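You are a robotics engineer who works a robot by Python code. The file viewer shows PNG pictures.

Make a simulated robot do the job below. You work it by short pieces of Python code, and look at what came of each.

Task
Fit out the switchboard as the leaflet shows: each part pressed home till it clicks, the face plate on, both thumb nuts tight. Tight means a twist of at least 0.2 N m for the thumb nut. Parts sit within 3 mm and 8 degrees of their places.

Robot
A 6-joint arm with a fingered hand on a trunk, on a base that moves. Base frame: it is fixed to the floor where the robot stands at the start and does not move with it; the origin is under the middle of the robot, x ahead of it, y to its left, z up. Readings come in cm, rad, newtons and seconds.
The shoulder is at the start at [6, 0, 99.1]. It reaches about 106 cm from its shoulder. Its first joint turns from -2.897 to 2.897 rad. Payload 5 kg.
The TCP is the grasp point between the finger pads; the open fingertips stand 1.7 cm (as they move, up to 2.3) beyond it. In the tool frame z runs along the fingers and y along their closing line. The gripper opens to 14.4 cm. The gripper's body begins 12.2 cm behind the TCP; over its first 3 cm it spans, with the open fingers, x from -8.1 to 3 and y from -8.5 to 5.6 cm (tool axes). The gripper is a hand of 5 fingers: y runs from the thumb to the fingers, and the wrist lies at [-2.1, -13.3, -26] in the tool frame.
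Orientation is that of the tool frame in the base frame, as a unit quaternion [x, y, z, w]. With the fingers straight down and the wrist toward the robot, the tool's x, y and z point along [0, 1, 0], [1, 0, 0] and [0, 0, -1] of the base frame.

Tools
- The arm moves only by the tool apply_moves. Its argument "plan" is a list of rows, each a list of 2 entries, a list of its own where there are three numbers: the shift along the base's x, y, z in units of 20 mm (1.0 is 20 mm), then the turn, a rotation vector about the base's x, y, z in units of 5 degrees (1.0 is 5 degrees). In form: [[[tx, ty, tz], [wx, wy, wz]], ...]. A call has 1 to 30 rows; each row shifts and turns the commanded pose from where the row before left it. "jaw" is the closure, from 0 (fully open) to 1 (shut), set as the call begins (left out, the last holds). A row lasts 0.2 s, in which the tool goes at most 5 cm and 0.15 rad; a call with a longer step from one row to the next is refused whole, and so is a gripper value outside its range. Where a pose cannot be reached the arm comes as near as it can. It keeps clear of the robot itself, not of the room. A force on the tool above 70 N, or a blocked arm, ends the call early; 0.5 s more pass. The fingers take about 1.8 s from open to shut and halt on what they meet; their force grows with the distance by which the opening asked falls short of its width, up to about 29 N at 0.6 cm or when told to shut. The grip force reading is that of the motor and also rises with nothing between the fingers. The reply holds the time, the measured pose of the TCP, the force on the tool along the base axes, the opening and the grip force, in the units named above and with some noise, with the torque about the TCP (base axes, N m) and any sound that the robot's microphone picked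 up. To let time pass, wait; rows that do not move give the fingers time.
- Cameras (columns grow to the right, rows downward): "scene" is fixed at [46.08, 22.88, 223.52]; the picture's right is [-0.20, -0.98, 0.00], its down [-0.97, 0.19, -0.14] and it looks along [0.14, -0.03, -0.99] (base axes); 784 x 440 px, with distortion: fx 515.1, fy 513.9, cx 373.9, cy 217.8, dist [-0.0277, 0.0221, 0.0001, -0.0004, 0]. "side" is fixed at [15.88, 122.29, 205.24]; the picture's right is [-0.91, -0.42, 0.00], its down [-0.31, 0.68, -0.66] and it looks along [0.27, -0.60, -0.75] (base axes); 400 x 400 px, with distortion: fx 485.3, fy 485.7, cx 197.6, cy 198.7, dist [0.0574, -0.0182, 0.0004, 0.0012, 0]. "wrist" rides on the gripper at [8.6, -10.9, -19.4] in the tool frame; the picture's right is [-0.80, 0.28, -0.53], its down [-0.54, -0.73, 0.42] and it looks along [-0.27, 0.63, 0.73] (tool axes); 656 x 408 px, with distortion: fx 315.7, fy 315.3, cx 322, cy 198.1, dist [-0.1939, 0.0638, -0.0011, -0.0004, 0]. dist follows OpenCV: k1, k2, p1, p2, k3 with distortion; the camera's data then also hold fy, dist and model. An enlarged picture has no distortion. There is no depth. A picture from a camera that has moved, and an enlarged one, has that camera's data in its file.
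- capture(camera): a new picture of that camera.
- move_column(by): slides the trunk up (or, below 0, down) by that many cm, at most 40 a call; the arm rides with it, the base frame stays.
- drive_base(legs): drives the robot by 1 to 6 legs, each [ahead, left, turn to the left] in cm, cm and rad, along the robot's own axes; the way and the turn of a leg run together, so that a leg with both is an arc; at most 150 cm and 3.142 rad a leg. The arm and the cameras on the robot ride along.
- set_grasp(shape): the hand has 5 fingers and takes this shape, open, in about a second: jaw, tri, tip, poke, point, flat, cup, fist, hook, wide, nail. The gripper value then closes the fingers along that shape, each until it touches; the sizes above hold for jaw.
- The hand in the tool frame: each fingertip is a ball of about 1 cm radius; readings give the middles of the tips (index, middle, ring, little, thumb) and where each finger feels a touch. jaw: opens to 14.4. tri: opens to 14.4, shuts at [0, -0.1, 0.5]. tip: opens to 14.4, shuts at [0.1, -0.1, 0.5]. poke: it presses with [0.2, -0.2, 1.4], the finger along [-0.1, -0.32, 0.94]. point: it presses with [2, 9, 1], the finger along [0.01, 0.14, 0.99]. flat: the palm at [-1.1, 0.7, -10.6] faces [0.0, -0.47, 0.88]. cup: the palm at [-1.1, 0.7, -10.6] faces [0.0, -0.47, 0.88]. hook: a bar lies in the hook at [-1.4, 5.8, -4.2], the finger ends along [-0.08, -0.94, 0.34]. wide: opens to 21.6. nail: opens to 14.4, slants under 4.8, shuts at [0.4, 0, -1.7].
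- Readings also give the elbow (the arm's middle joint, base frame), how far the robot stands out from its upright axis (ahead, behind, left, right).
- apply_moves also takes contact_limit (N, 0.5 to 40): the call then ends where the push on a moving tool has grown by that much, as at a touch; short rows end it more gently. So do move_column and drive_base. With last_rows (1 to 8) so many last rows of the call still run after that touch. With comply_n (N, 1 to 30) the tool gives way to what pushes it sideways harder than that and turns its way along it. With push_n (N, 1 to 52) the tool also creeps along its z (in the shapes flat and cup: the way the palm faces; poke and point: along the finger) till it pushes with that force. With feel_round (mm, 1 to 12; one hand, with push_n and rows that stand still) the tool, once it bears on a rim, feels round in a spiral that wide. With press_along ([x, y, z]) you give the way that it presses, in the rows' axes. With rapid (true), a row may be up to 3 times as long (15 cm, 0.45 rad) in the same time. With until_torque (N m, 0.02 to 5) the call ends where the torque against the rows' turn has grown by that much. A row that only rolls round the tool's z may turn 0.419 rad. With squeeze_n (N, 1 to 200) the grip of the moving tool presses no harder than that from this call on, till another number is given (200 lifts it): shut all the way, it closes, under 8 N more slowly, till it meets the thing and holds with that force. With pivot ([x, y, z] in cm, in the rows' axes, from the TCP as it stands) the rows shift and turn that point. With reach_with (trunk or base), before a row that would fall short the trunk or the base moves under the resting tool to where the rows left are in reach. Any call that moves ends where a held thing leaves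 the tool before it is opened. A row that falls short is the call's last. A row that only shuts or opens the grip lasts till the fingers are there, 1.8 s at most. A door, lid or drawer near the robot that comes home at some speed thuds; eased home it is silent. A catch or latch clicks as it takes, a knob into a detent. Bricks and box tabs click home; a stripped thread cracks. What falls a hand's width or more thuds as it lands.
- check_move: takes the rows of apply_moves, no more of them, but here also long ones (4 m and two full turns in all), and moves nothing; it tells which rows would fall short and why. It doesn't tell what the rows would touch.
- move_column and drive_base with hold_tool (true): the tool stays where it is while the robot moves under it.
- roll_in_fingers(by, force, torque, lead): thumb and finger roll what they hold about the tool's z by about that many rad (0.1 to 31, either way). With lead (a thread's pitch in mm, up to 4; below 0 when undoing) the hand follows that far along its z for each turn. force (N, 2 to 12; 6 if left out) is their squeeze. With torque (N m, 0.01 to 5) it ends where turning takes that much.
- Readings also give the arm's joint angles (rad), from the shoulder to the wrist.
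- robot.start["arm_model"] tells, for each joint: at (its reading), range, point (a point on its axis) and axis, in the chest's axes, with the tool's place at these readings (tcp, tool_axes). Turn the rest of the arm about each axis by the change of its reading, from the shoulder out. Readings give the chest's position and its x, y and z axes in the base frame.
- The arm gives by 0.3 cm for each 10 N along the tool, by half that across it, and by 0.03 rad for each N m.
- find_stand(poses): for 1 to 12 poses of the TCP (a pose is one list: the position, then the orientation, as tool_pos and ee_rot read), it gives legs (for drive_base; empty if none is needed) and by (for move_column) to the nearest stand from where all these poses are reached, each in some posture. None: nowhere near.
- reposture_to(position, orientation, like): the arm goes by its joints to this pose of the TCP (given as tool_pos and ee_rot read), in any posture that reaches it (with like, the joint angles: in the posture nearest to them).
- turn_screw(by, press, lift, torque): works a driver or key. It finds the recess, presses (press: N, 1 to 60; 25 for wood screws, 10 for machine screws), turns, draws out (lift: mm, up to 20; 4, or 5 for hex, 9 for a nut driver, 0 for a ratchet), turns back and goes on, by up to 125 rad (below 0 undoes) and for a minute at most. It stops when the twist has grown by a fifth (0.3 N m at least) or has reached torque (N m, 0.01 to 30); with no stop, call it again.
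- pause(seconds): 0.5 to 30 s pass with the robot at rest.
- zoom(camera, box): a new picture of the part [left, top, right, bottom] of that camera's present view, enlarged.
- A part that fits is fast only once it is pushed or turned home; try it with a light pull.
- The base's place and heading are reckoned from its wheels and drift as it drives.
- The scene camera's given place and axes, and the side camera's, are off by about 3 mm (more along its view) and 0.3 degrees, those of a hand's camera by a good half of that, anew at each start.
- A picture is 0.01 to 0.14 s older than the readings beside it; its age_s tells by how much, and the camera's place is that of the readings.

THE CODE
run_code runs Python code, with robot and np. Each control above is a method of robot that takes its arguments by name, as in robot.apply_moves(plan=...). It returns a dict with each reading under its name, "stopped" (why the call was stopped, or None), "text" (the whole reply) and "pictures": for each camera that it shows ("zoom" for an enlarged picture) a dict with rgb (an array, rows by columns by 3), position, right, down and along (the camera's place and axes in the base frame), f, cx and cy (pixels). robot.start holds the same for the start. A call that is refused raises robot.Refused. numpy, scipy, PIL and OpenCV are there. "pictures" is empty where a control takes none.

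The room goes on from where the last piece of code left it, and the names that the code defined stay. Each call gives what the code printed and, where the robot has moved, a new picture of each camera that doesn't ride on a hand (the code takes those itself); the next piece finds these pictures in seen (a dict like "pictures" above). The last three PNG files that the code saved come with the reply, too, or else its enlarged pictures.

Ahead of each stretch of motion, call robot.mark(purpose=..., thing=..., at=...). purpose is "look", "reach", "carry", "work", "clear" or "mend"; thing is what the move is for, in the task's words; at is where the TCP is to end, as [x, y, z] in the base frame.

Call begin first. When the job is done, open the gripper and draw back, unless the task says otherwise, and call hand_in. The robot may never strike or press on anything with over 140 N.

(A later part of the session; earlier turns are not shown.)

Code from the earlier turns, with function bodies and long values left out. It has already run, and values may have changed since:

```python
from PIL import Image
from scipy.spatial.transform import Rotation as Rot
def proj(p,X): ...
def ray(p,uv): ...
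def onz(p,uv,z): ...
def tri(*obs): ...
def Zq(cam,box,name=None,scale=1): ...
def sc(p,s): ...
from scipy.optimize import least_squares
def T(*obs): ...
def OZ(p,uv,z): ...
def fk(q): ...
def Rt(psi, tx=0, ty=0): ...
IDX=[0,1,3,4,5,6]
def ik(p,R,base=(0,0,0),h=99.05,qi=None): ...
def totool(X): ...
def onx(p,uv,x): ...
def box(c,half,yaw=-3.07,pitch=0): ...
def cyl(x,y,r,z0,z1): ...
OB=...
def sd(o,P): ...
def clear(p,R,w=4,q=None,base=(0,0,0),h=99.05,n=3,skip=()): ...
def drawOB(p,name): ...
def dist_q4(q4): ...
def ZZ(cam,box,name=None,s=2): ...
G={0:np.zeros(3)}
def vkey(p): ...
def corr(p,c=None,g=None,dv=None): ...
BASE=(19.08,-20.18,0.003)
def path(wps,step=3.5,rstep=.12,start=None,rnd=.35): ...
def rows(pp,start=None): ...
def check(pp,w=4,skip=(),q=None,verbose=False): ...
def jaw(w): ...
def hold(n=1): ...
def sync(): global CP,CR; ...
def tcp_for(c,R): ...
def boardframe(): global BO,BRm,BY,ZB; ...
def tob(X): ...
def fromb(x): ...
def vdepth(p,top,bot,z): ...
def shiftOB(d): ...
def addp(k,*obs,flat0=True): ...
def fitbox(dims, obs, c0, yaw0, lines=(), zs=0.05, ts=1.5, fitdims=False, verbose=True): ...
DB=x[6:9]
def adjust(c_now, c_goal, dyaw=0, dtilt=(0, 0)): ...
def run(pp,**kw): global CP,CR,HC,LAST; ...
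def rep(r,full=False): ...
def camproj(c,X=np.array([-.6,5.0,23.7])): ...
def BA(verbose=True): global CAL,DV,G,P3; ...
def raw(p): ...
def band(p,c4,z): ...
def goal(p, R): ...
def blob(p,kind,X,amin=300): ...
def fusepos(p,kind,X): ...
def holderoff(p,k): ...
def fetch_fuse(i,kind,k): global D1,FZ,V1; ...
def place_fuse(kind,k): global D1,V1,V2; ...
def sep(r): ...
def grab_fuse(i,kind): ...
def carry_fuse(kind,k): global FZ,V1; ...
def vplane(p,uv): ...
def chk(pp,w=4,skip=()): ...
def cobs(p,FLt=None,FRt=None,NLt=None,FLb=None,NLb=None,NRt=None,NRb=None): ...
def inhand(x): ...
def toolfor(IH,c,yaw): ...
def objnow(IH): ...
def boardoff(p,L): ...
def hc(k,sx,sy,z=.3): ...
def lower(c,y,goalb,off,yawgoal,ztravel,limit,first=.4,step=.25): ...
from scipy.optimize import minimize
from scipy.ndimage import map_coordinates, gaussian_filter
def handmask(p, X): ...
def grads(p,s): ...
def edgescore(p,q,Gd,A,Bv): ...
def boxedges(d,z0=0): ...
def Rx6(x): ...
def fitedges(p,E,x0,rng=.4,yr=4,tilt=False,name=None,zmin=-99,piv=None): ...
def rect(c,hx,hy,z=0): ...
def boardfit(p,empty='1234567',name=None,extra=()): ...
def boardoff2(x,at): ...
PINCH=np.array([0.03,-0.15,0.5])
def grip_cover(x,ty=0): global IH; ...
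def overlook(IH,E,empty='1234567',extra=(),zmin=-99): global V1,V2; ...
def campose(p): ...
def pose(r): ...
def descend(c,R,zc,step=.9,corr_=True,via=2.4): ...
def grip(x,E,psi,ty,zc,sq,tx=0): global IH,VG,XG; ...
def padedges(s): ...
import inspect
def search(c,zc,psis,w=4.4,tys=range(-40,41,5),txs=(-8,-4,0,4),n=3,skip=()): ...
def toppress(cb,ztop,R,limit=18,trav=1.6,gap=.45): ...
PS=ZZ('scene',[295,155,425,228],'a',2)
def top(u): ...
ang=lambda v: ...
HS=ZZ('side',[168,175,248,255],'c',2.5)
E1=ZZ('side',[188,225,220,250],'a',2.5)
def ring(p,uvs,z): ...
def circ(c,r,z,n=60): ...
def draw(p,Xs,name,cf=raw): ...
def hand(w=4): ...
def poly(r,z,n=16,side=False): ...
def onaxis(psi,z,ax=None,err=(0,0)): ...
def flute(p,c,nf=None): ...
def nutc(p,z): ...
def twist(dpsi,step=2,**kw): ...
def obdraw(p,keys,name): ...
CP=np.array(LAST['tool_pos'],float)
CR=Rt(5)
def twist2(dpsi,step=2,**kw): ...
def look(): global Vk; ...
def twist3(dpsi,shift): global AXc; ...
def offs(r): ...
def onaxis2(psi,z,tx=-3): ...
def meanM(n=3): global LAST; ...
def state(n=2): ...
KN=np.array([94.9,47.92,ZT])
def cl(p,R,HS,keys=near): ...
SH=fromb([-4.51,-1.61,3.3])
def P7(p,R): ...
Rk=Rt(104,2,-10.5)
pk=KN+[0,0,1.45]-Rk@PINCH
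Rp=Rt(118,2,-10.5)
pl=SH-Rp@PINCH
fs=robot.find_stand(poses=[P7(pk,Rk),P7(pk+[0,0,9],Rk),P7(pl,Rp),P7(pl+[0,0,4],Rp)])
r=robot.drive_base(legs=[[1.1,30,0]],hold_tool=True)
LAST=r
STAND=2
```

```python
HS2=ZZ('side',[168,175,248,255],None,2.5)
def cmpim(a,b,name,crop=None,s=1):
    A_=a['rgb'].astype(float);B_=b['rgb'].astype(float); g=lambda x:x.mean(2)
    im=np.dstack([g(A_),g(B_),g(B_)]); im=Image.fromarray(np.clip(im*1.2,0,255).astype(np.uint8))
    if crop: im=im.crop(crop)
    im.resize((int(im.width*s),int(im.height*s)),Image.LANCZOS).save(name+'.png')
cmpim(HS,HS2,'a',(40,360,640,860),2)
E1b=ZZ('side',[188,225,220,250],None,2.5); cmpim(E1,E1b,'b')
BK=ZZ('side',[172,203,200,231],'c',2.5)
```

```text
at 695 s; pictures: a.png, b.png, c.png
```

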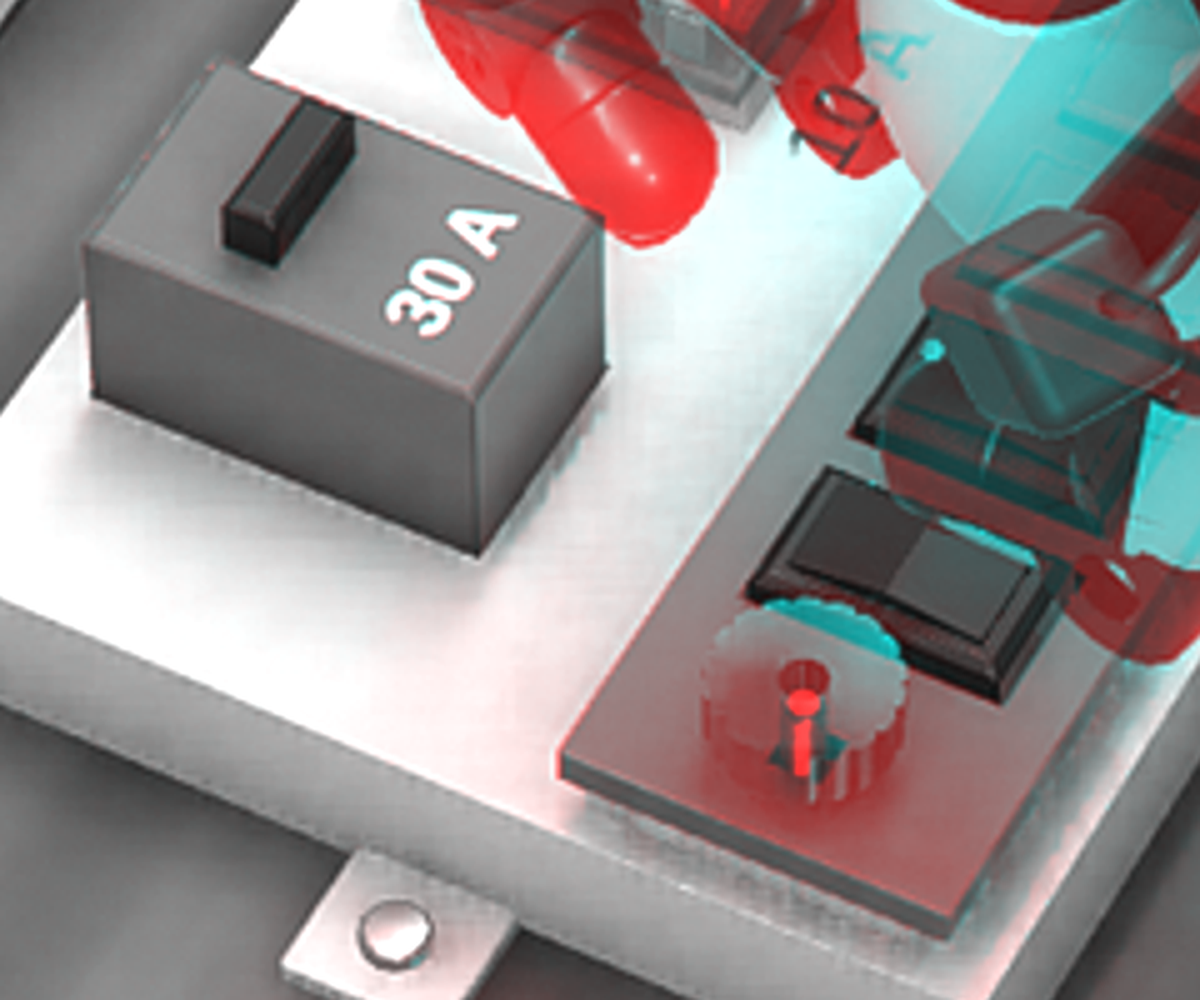

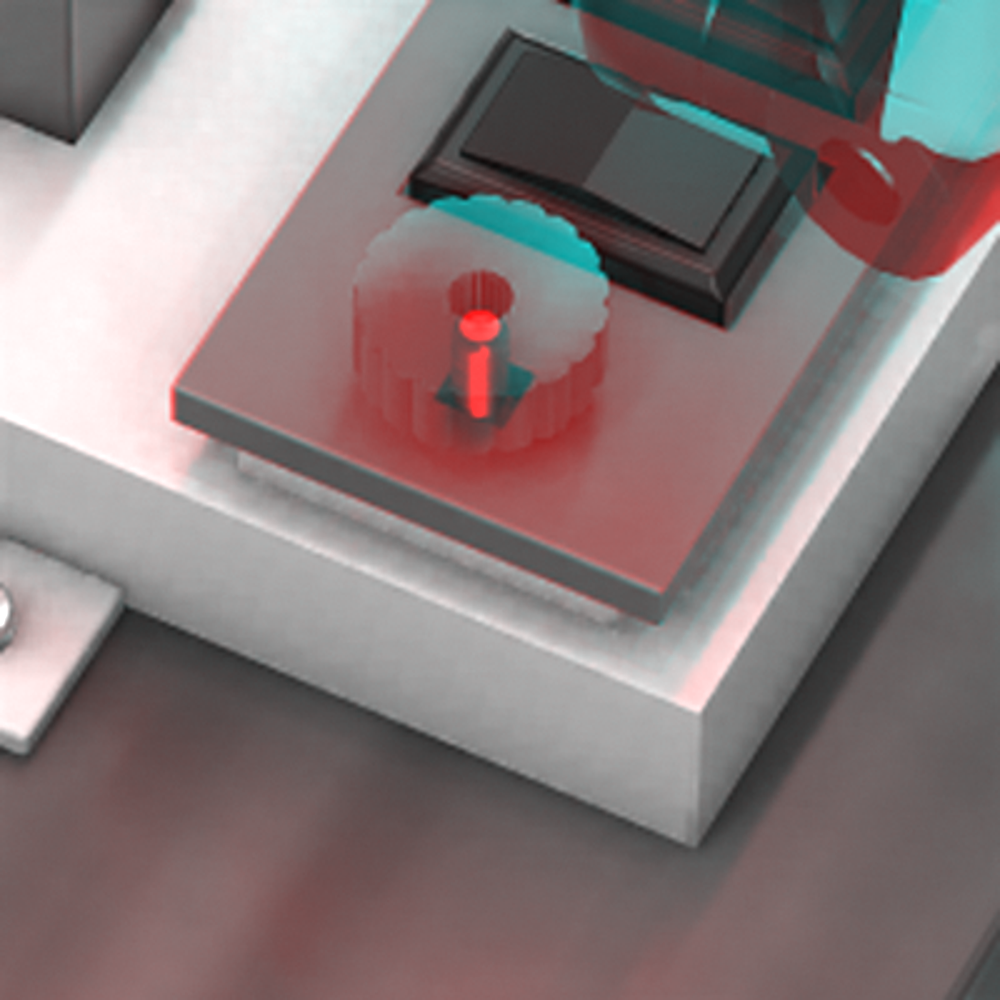

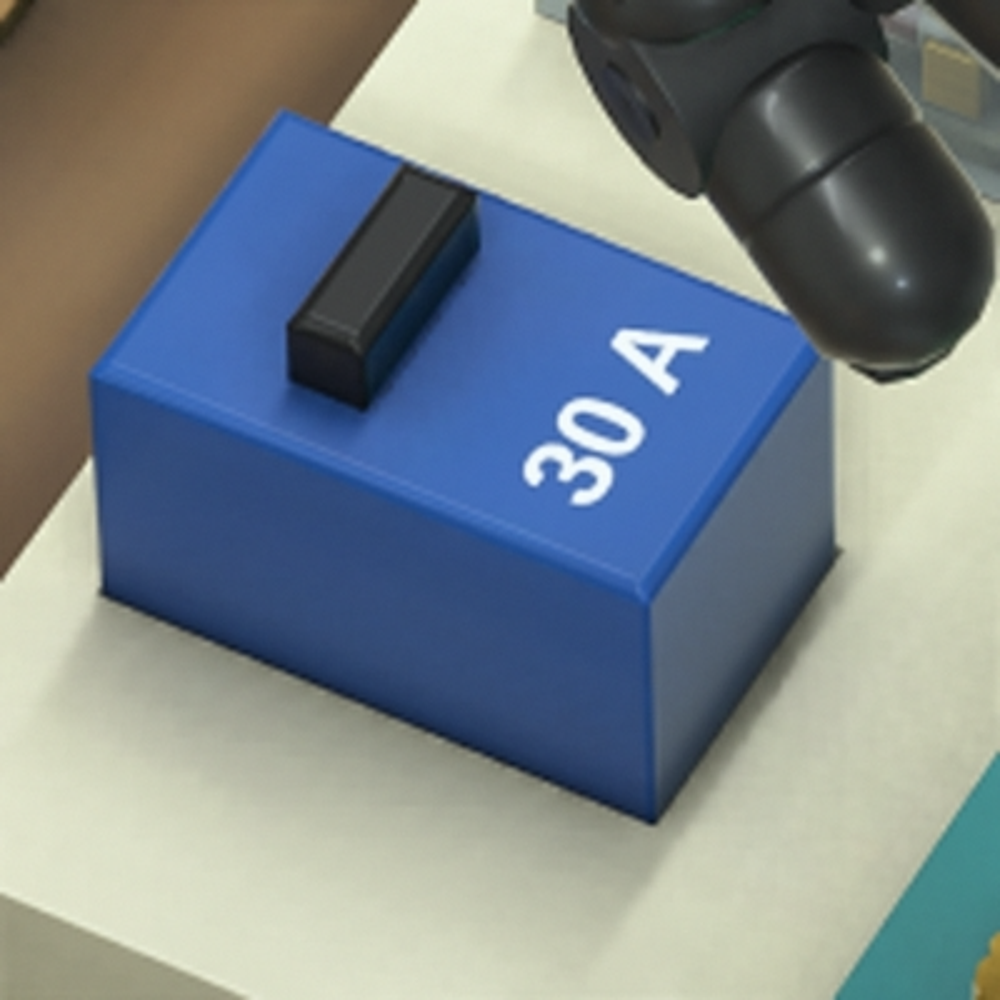

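```python
import cv2
def shift(a,b,boxpx):
    l,t,r_,b_=boxpx; g=lambda p:cv2.GaussianBlur(p['rgb'].astype(np.float32).mean(2),(0,0),1.5)
    def E(p):
        G_=g(p); return np.hypot(cv2.Sobel(G_,cv2.CV_32F,1,0),cv2.Sobel(G_,cv2.CV_32F,0,1))
    A_=E(a);B_=E(b); yy,xx=np.mgrid[t:b_,l:r_]; a0=A_[t:b_,l:r_].ravel()
    f=lambda v:-np.corrcoef(a0,map_coordinates(B_,[yy+v[1],xx+v[0]],order=3).ravel())[0,1]
    o=minimize(f,[0,0],method='Nelder-Mead',options=dict(initial_simplex=[[0,0],[.7,0],[0,.7]],xatol=.02)); return np.round(o.x,2),round(-o.fun,3)
for nm,bx in dict(breaker_text=(225,455,305,535),lever=(145,405,225,500),top_left=(75,385,165,495),base_front=(255,610,305,645),board_corner=(505,840,560,925),bolt=(212,803,262,852),switch1=(430,598,500,660)).items(): print(nm,shift(HS,HS2,bx))
print('switch hi-res',shift(E1,E1b,(440,25,600,190)),'board',shift(E1,E1b,(640,670,760,860)))
C2=ZZ('scene',[295,155,425,228],None,2); print('scene breaker',shift(PS,C2,(400,860,480,884)))
```

```text
breaker_text (array([-0.39, -0.9 ]), np.float64(0.992))
lever (array([-0.42, -0.98]), np.float64(0.989))
top_left (array([-0.27, -0.81]), np.float64(0.972))
base_front (array([-0.02, -0.03]), np.float64(0.983))
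board_corner (array([0.08, 0.2 ]), np.float64(0.949))
bolt (array([-0.  , -0.05]), np.float64(0.972))
switch1 (array([ 0.1 , -0.38]), np.float64(0.787))
switch hi-res (array([-0.14, -0.01]), np.float64(0.911)) board (array([0.02, 0.24]), np.float64(0.959))
scene breaker (array([ 0.98, -1.4 ]), np.float64(0.988))
at 695 s; pictures: 834_zoom.png
```

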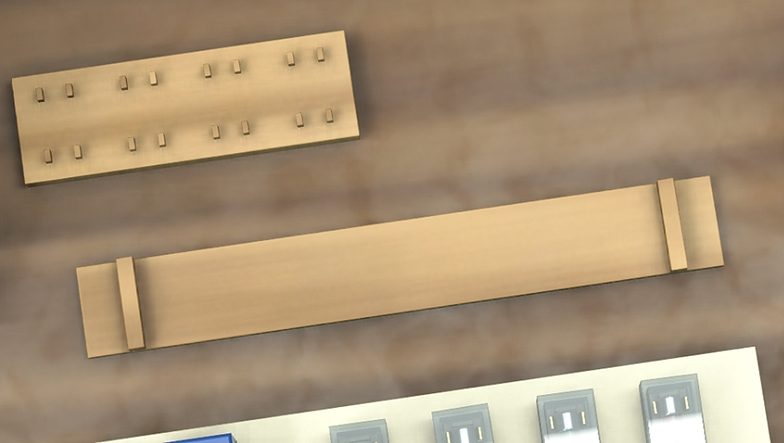

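```python
BASE=(19.95,10.5,-0.003); HC=96.0; CP,CR=np.array(LAST['tool_pos'],float),Rot.from_quat(LAST['ee_rot']).as_matrix()
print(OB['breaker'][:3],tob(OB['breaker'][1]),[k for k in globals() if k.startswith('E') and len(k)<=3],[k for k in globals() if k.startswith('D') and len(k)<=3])
Bw=ZZ('wrist',[150,150,500,408],None,2)
EBD=rect((0,0),7.87,15.78)+rect((-4.55,-.04),2.78,15.58,1.3)
xb=fitedges(Bw,EBD,[*BO,BY,0,0],rng=1.0,yr=0,name='e0')
```

```text
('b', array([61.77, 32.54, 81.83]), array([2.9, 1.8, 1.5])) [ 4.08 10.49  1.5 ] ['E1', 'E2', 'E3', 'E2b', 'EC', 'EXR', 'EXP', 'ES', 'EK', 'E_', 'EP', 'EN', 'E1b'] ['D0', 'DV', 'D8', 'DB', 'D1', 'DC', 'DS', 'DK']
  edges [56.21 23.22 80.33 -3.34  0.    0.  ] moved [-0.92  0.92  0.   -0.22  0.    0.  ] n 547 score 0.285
at 695 s; pictures: e0.png
```

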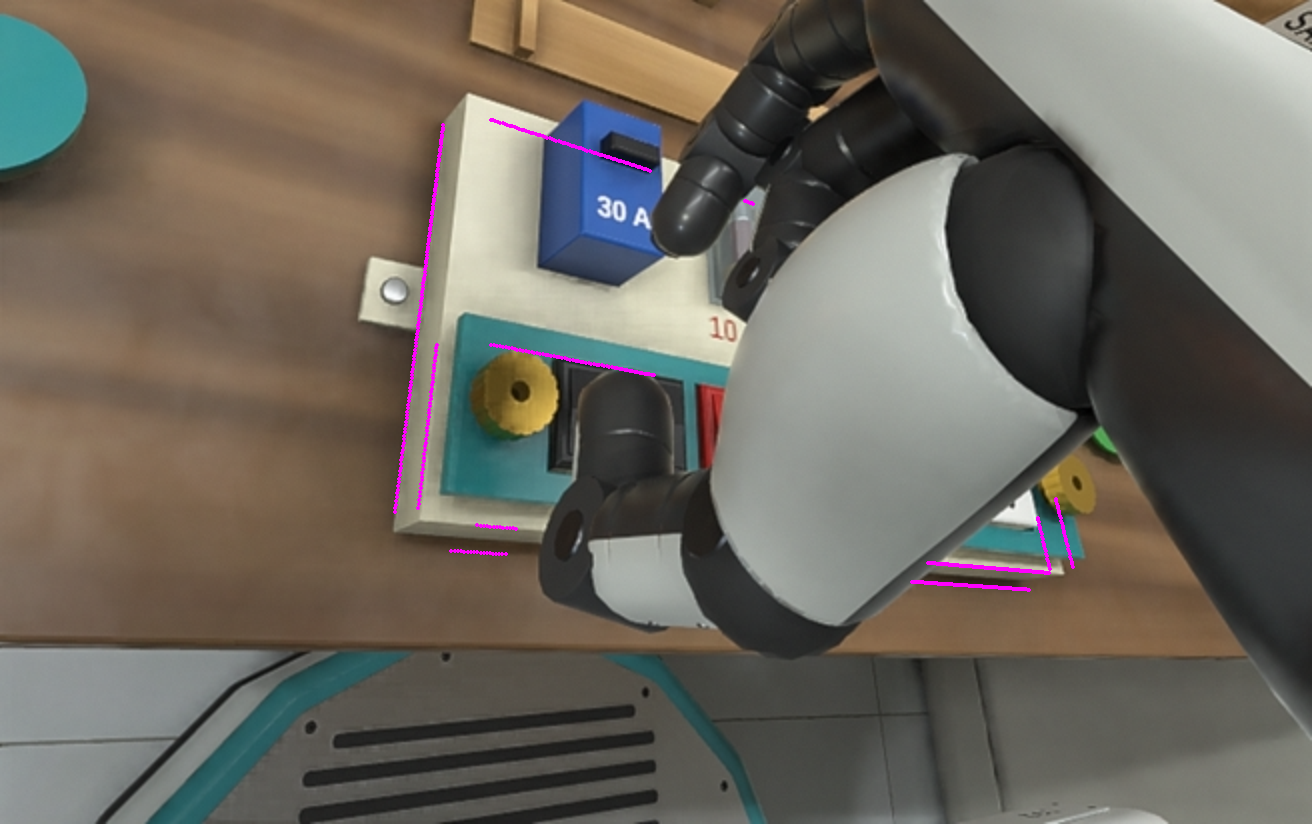

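```python
pts=[((467,94),(7.87,15.78,0)),((415,519),(-7.87,15.78,0)),((464,313),(-1.77,15.54,1.33)),((453,493),(-7.33,15.54,1.33)),((1083,557),(-7.33,-15.62,1.33)),((520,391),(-4.51,14.1,2.8)),((1076,483),(-4.51,-14.1,2.8))]
q_=raw(Bw); U=np.array([a for a,b in pts],float); XB=np.array([b for a,b in pts],float)
def f_(v): return (proj(q_,v[:3]+Rot.from_euler('z',v[3],degrees=True).apply(XB))-U).ravel()
o=least_squares(f_,[*BO,BY]); print(o.x,o.x-np.r_[BO,BY],np.round(o.fun,1))
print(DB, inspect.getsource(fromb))
```

```text
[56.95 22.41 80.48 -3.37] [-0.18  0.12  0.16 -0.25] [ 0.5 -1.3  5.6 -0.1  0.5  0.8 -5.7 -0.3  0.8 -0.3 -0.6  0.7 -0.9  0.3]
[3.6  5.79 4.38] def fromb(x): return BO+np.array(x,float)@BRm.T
at 695 s; pictures: none, as the robot has not moved
```

```python
DW=np.array([-.18,.12,0]); Rb=Rt(BY+90); cB=fromb([4.08,10.49,0])+DW; pb=tcp_for(np.r_[cB[:2],ZB+2.3],Rb)
pp=path([((59,34,90),Rt(30)),(pb+[0,0,7.5],Rb)],step=3,rstep=.14)
if chk(pp,3.8):
    robot.mark(purpose='mend',thing='breaker',at=list(pb))
    r=run(pp); r=robot.set_grasp(shape='tip'); LAST=r; SHAPE='tip'
    r=run(path([(pb+[0,0,3.2],Rb)],step=.7),jaw=jaw(4.7))
    EB=boxedges([5.79,3.6,3.0]); V=ZZ('wrist',[225,180,395,350],None,1.5); x=fitedges(V,EB,[*cB,BY,0,0],rng=.35,yr=2,name='e0')
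```

```text
rows 15 ikerr 0.00 maxdq 0.42 min|q6| 0.58 qend [-0.24 -0.12  2.16  0.4   1.21 -1.98] [(6.4, 'nutL', 'tip', (54, 36, 89)), (6.7, 'breaker', 'tip', (55, 36, 89)), (6.7, 'lever', 'tip', (58, 34, 90)), (7.0, 'studL', 'tip', (54, 36, 89))]
every row is in reach
t 698.8 pos [61.72 32.81 90.74] err [ 0.09 -0.01  0.11] [ 0.26 -0.19 -0.09] F [0.1, -0.2, 0.2] M [0.04, 0.02, 0.01] w 3.76 g 0.0 tips [ 0.32  2.87 -1.53] [ 0.39 -3.01 -1.76]
t 701.8 pos [61.59 32.88 86.44] err [-0.05  0.07  0.12] [0.25 0.09 0.18] F [0.3, 0.4, -0.7] M [0.0, -0.01, -0.05] w 4.52 g 0.1 tips [-0.02  2.99  0.47] [ 0.01 -3.15  0.38]
  edges [61.58 32.68 80.33 -3.5   0.    0.  ] moved [-0.01  0.01  0.   -0.38  0.    0.  ] n 212 score 0.369
at 702 s; pictures: scene, side, e0.png
```

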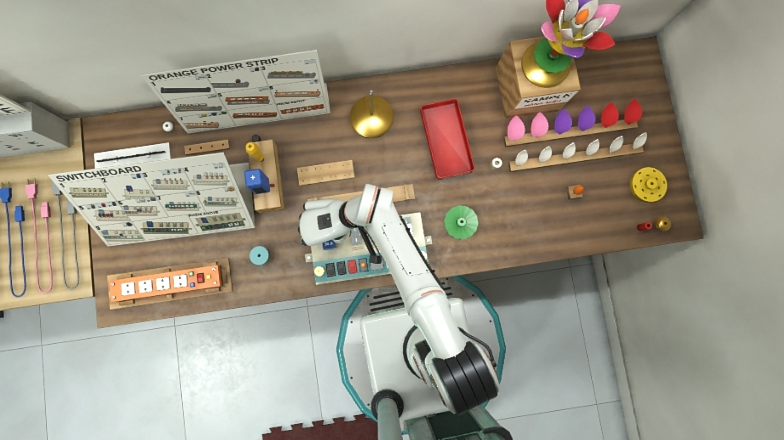

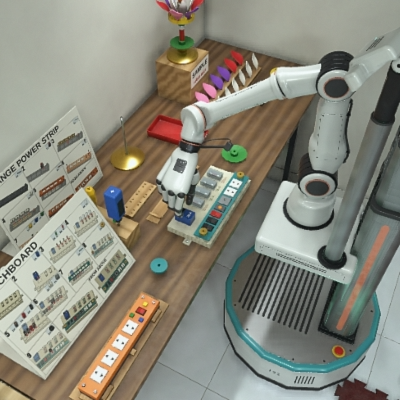

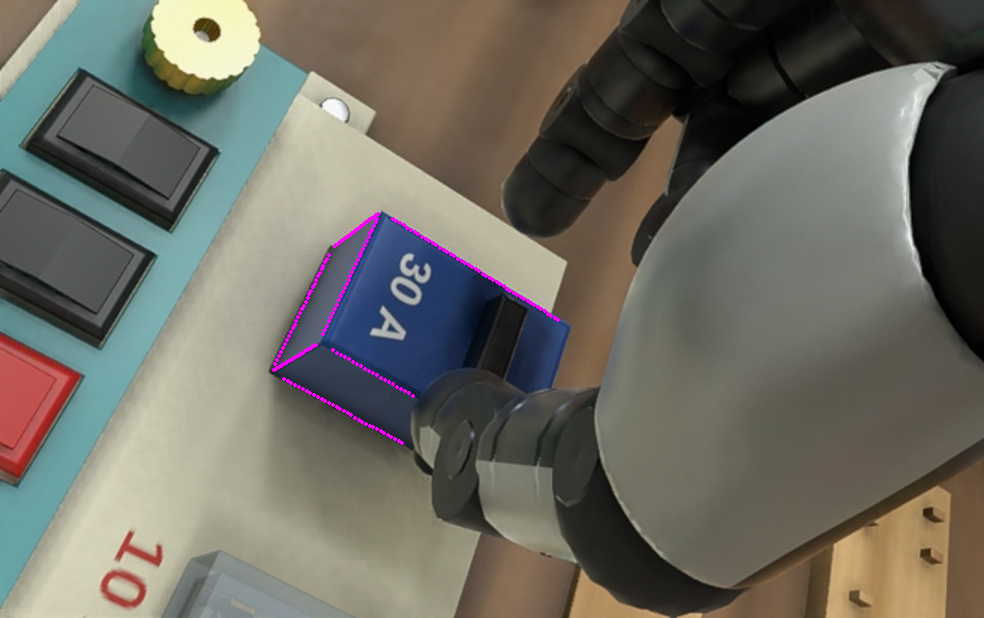

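```python
s=grip(x,EB,x[3]+90,0,ZB+2.4,8)
pB=CP.copy()
r=run(path([(CP+[0,0,1.75],CR)],step=.22),contact_limit=3)
V=ZZ('wrist',[225,180,395,350],'a',1.5); Sd=ZZ('side',[165,190,215,240],'b',2.5)
```

```text
clear [(0.3, 'breaker', 'tip'), (1.1, 'lever', 'tip'), (1.9, 'covers', 'tip')]
t 703.2 pos [61.66 32.86 83.31] err [0.   0.08 0.13] [0.08 0.1  0.08] F [-0.4, 0.2, -0.6] M [0.02, 0.0, -0.01] w 4.63 g 0.0 tips [0.03 3.4  0.56] [-0.07 -3.58  0.47]
t 705.3 pos [61.67 32.82 83.28] err [0.01 0.04 0.1 ] [0.05 0.05 0.12] F [0.1, -0.8, -0.7] M [-0.06, -0.02, 0.02] w 3.17 g 8.4 tips [-0.07  2.51  0.6 ] [ 0.02 -2.78  0.43]
   > mean force: [-0.06, -0.58, 0.09]
   > touch: [[0.01, 1.76, 0.63], -, -, -, [0.01, -1.93, 0.41]]
  edges [61.68 32.81 80.33 -3.55  0.    0.  ] moved [ 0.09  0.14  0.   -0.05  0.    0.  ] n 188 score 0.325
in hand [-0.01 -0.01  2.96] sep 5.289999999999999
t 707.4 pos [61.72 32.73 85.17] err [ 0.06 -0.05  0.24] [0.23 0.07 0.09] F [0.0, 0.0, -0.8] M [0.03, 0.0, 0.0] w 3.13 g 8.1 tips [-0.07  2.51  0.6 ] [ 0.02 -2.78  0.43]
   > touch: [[-0.02, 1.7, 0.66], -, -, -, [0.07, -1.91, 0.4]]
at 707 s; pictures: scene, side, e0.png, a.png, b.png
```

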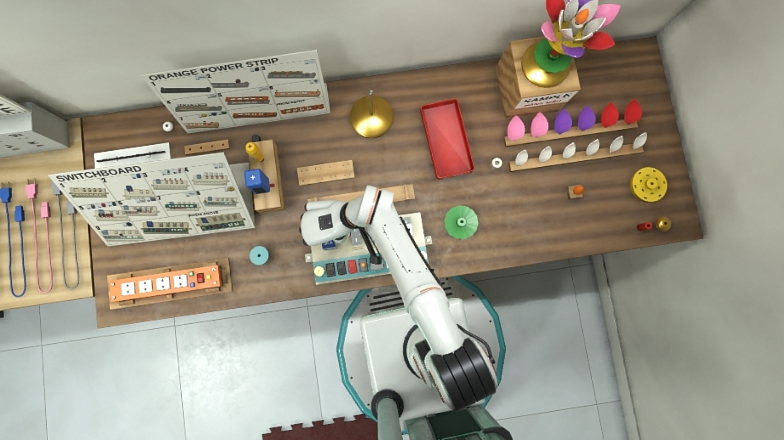

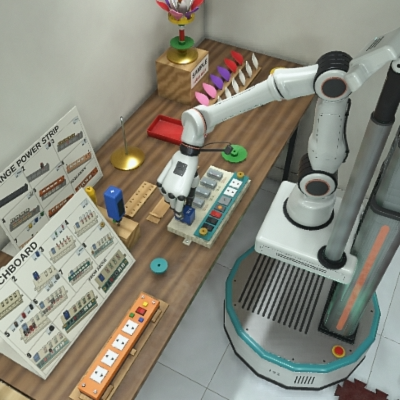

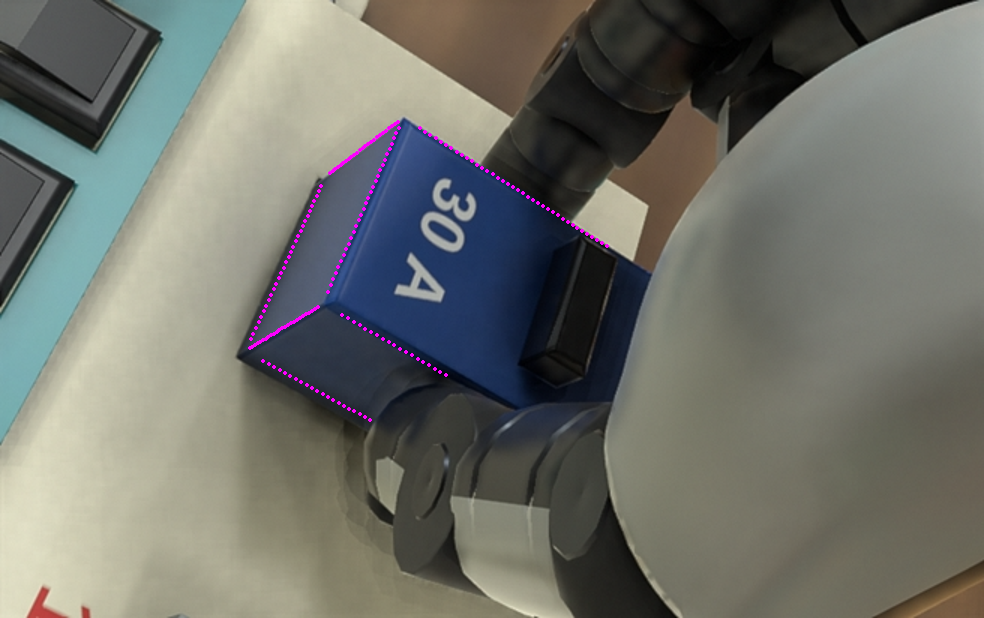

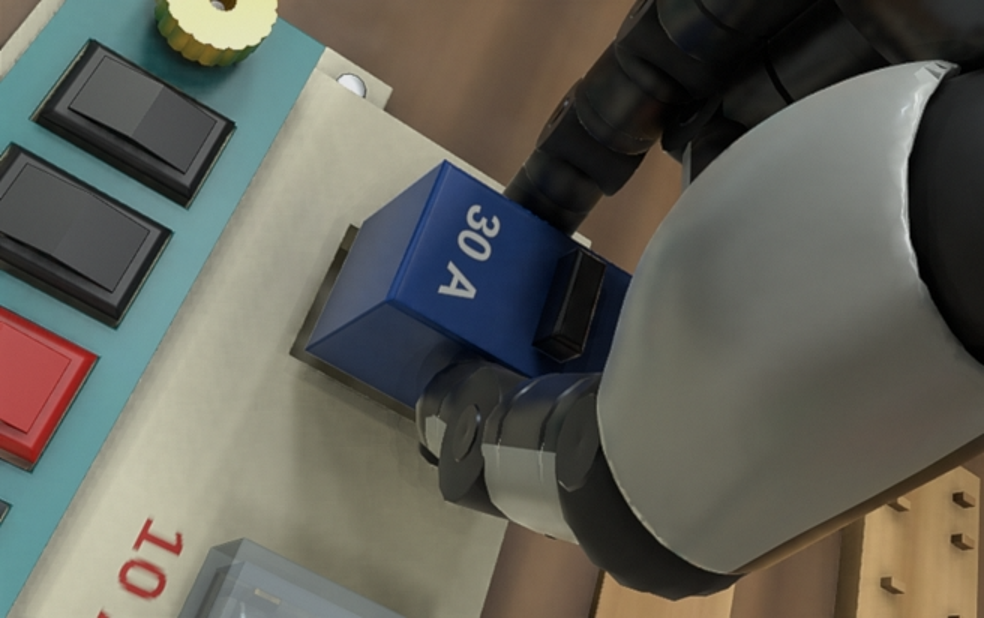

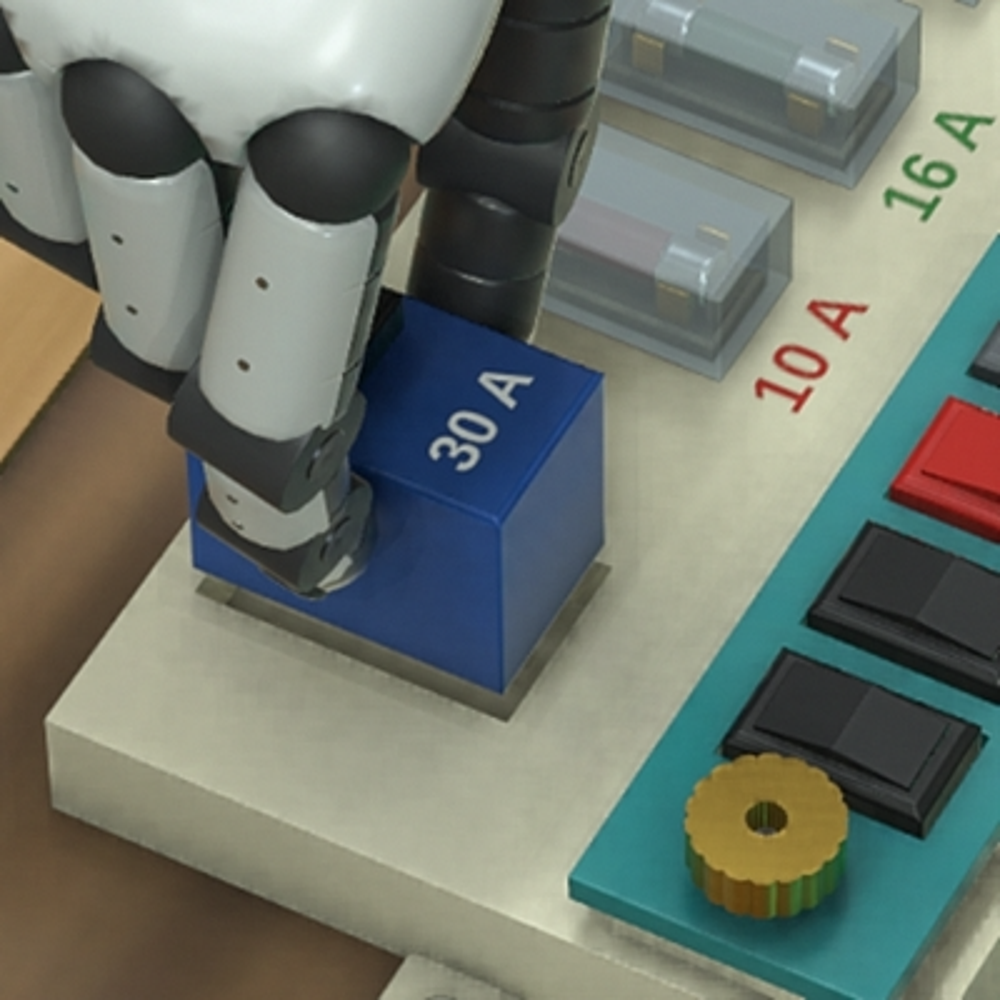

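```python
p=pB+[-.03,.03,0]
r=run(path([(p+[0,0,1.3],CR),(p-[0,0,.9],CR)],step=.25),contact_limit=14)
print(r.get('heard'), pose(LAST)[0][2]-83.28)
Sd=ZZ('side',[165,190,215,240],'b',2.5)
```

```text
t 710.2 pos [61.74 32.87 83.  ] err [0.11 0.06 0.72] [ 0.19 -0.04  0.03] F [-2.0, 0.0, 11.5] M [0.0, 0.02, 0.0] w 3.23 g 7.8 tips [0.05 2.34 0.48] [ 0.02 -2.78  0.43]
   > touch: [[0.02, 1.63, 0.5], -, -, -, [0.02, -1.98, 0.37]]
   > heard: snap
snap -0.280212616334083
at 710 s; pictures: scene, side, b.png
```

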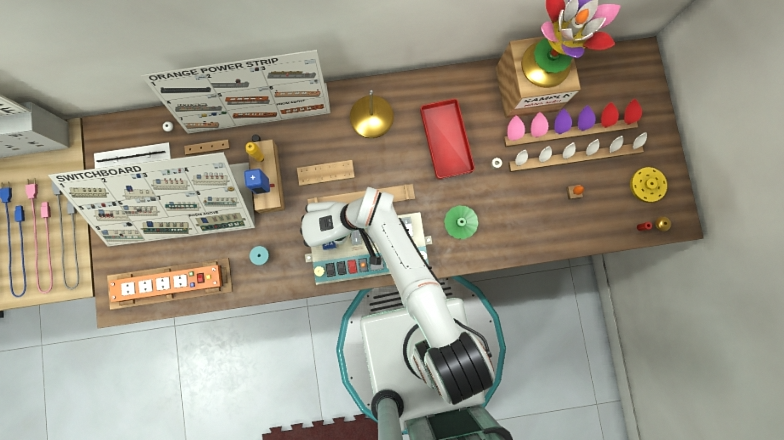

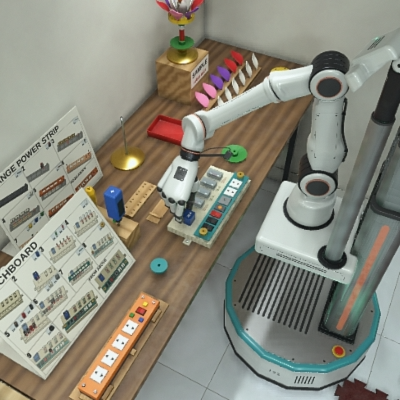

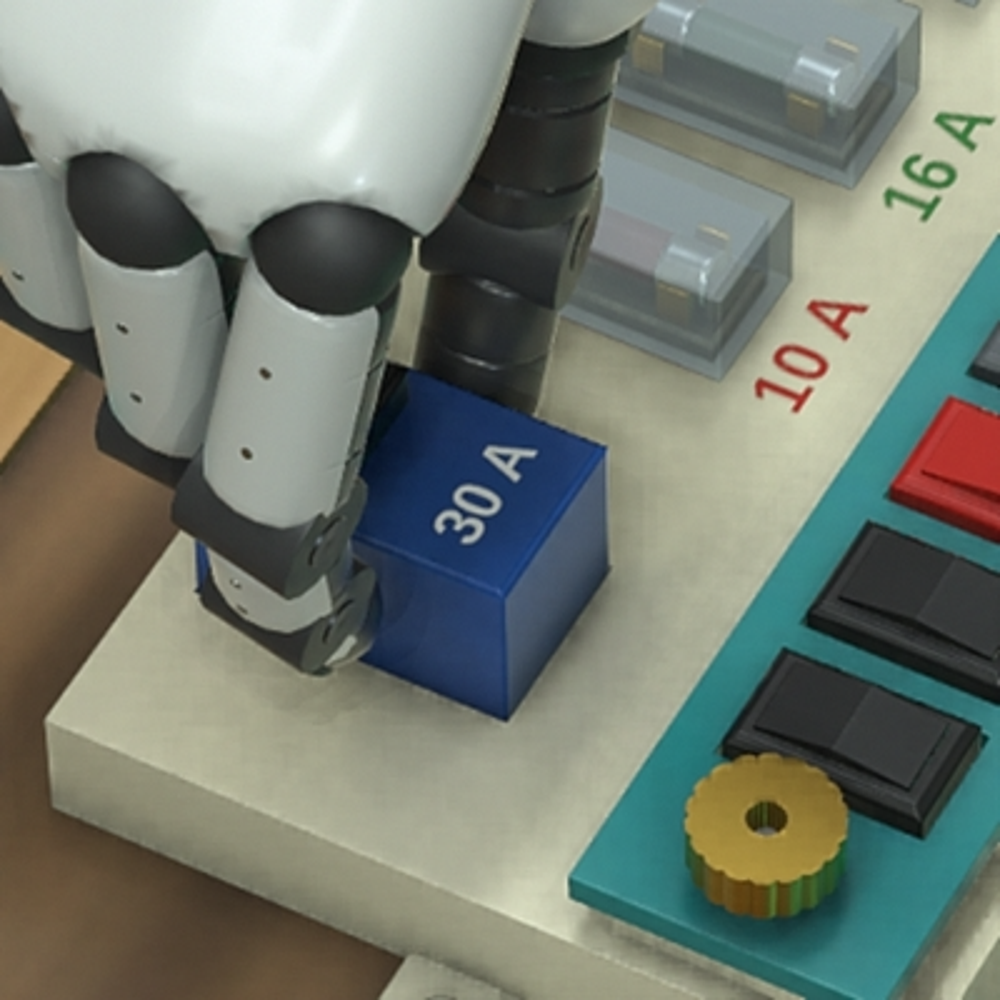

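```python
robot.mark(purpose='clear',thing='breaker',at=list(CP+[0,0,4.5]))
r=run(path([(CP+[0,0,.55],CR)],step=.3))
r=run(hold(1)+path([(CP+[0,0,3.9],CR)],step=1.4),jaw=jaw(4.4))
Rk=Rt(104,2,-10.5); pk=KN+[0,0,1.45]-Rk@PINCH
wps=[((74,31,89),Rt(95,1,-5)),((90,33,89),Rt(104,2,-10.5)),((94,39,89),Rk),(pk+[0,-1,8.5],Rk),(pk+[0,0,7.5],Rk)]
pp=path(wps,step=3); check(pp,3.1,verbose=True); print(robot.check_move(plan=rows(pp))['text'][:200])
for dz in (6,4,2,0): print(dz,cl(pk+[0,0,dz],Rk,hand(3.1))[:3])
```

```text
t 710.7 pos [61.8  32.65 83.07] err [ 0.18 -0.16  0.24] [ 0.11 -0.05  0.06] F [-0.4, 0.0, 1.0] M [0.02, -0.01, 0.0] w 3.2 g 8.1 tips [0.05 2.34 0.48] [ 0.02 -2.78  0.43]
   > touch: [[0.0, 1.68, 0.47], -, -, -, [-0.01, -1.9, 0.43]]
t 712.8 pos [61.71 32.78 86.87] err [ 0.08 -0.02  0.14] [ 0.08 -0.01 -0.04] F [-0.1, 0.7, 0.2] M [0.0, -0.04, 0.0] w 4.5 g 0.0 tips [0.01 3.18 0.62] [-0.04 -3.45  0.34]
[63.01 32.61 86.98] [-0.23 -0.04  2.17  0.47  1.14 -2.06] 0.0 [(1.7, 'lever', 'tip'), (2.1, 'breaker', 'tip')]
[65.79 32.2  87.49] [-0.21  0.02  2.09  0.44  1.17 -2.1 ] 0.0 [(2.6, 'breaker', 'tip'), (3.0, 'lever', 'tip')]
[68.56 31.79 88.  ] [-0.19  0.08  2.    0.41  1.21 -2.14] 0.0 [(4.5, 'breaker', 'tip'), (5.3, 'lever', 'tip')]
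[71.34 31.39 88.51] [-0.17  0.14  1.91  0.38  1.25 -2.18] 0.0 [(6.9, 'bluetrig', 'curl'), (6.9, 'breaker', 'tip')]
[74.11 31.01 89.  ] [-0.16  0.21  1.82  0.35  1.3  -2.22] 0.0 [(6.8, 'bluetrig', 'curl'), (7.1, 'blue', 'curl')]
[76.94 31.37 89.  ] [-0.16  0.28  1.72  0.33  1.32 -2.25] 0.0 [(6.0, 'bluetrig', 'curl'), (6.6, 'blue', 'curl')]
[79.76 31.72 89.  ] [-0.16  0.35  1.62  0.31  1.35 -2.27] 0.0 [(6.0, 'bluetrig', 'curl'), (6.1, 'blue', 'curl')]
[82.59 32.07 89.  ] [-0.16  0.43  1.51  0.29  1.39 -2.29] 0.0 [(5.9, 'blue', 'curl'), (6.4, 'bluetrig', 'idx')]
[85.42 32.43 89.  ] [-0.15  0.51  1.39  0.27  1.43 -2.32] 0.0 [(6.2, 'blue', 'idx'), (6.5, 'yellow', 'curl')]
[88.24 32.78 89.  ] [-0.15  0.59  1.27  0.24  1.48 -2.34] 0.0 [(6.1, 'yellow', 'curl'), (6.9, 'blue', 'idx')]
[90.6 33.9 89. ] [-0.17  0.67  1.14  0.21  1.52 -2.33] 0.0 [(5.5, 'yellow', 'curl'), (5.8, 'leaf2', 'curl')]
[92.18 36.27 89.  ] [-0.2   0.74  1.02  0.2   1.54 -2.29] 0.0 [(3.7, 'yellow', 'idx'), (3.9, 'stand', 'tip')]
[93.76 38.64 89.  ] [-0.23  0.83  0.88  0.17  1.58 -2.24] 0.0 [(2.2, 'yellow', 'idx'), (2.8, 'stand', 'tip')]
[94.24 41.4  88.85] [-0.26  0.88  0.79  0.16  1.59 -2.19] 0.0 [(1.0, 'yellow', 'idx'), (2.6, 'leaf2', 'curl')]
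[94.52 44.23 88.67] [-0.3   0.94  0.7   0.14  1.6  -2.15] 0.0 [(0.8, 'yellow', 'palm'), (2.4, 'leaf2', 'curl')]
[94.8  47.06 88.49] [-0.33  1.02  0.56  0.12  1.63 -2.1 ] 0.0 [(1.7, 'yellow', 'palm'), (2.3, 'leaf2', 'curl')]
[94.8  48.07 87.49] [-0.35  1.04  0.55  0.13  1.61 -2.08] 0.0 [(1.9, 'yellow', 'palm'), (2.1, 'leaf2', 'curl')]
rows 17 ikerr 0.00 maxdq 0.14 min|q6| 1.14 qend [-0.35  1.04  0.55  0.13  1.61 -2.08] [(0.8, 'yellow', 'palm', (95, 44, 89)), (1.7, 'lever', 'tip', (63, 33, 87)), (2.1, 'breaker', 'tip', (63, 33, 87)), (2.1, 'leaf2', 'curl', (95, 48, 87))]
every row is in reach
fingertips at the last pose, as now bent (base frame): [[94.2, 51.0, 86.9], [94.9, 47.7, 94.4], [97.0, 47.7, 95.9], [98.4, 47.9, 97.2], [95.7, 44.6, 87.3]]
6 [(1.22, 'yellow', 'palm'), (1.36, 'stand', 'tip'), (1.88, 'leaf2', 'curl')]
4 [(0.91, 'stand', 'idx'), (1.05, 'yellow', 'palm'), (1.53, 'leaf2', 'curl')]
2 [(0.81, 'stand', 'idx'), (1.03, 'yellow', 'palm'), (1.18, 'leaf2', 'curl')]
0 [(0.81, 'stand', 'idx'), (0.84, 'leaf2', 'curl'), (1.03, 'yellow', 'palm')]
at 713 s; pictures: scene, side
```

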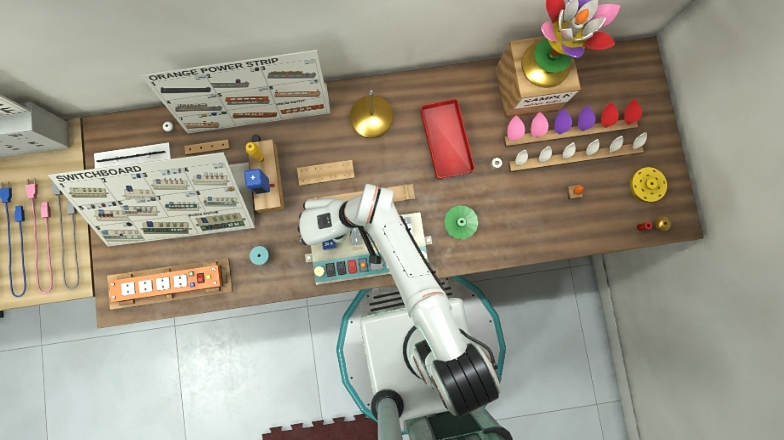

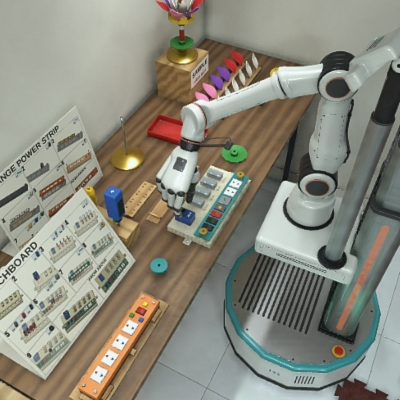

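```python
a=robot.capture(camera='scene'); Image.fromarray(a['pictures']['scene']['rgb']).resize((1568,880)).save('a.png')
b=robot.capture(camera='side'); Image.fromarray(b['pictures']['side']['rgb']).resize((1000,1000)).save('b.png')
c=robot.capture(camera='wrist'); Image.fromarray(c['pictures']['wrist']['rgb']).resize((1312,816)).save('c.png')
```

```text
at 713 s; pictures: a.png, b.png, c.png
```

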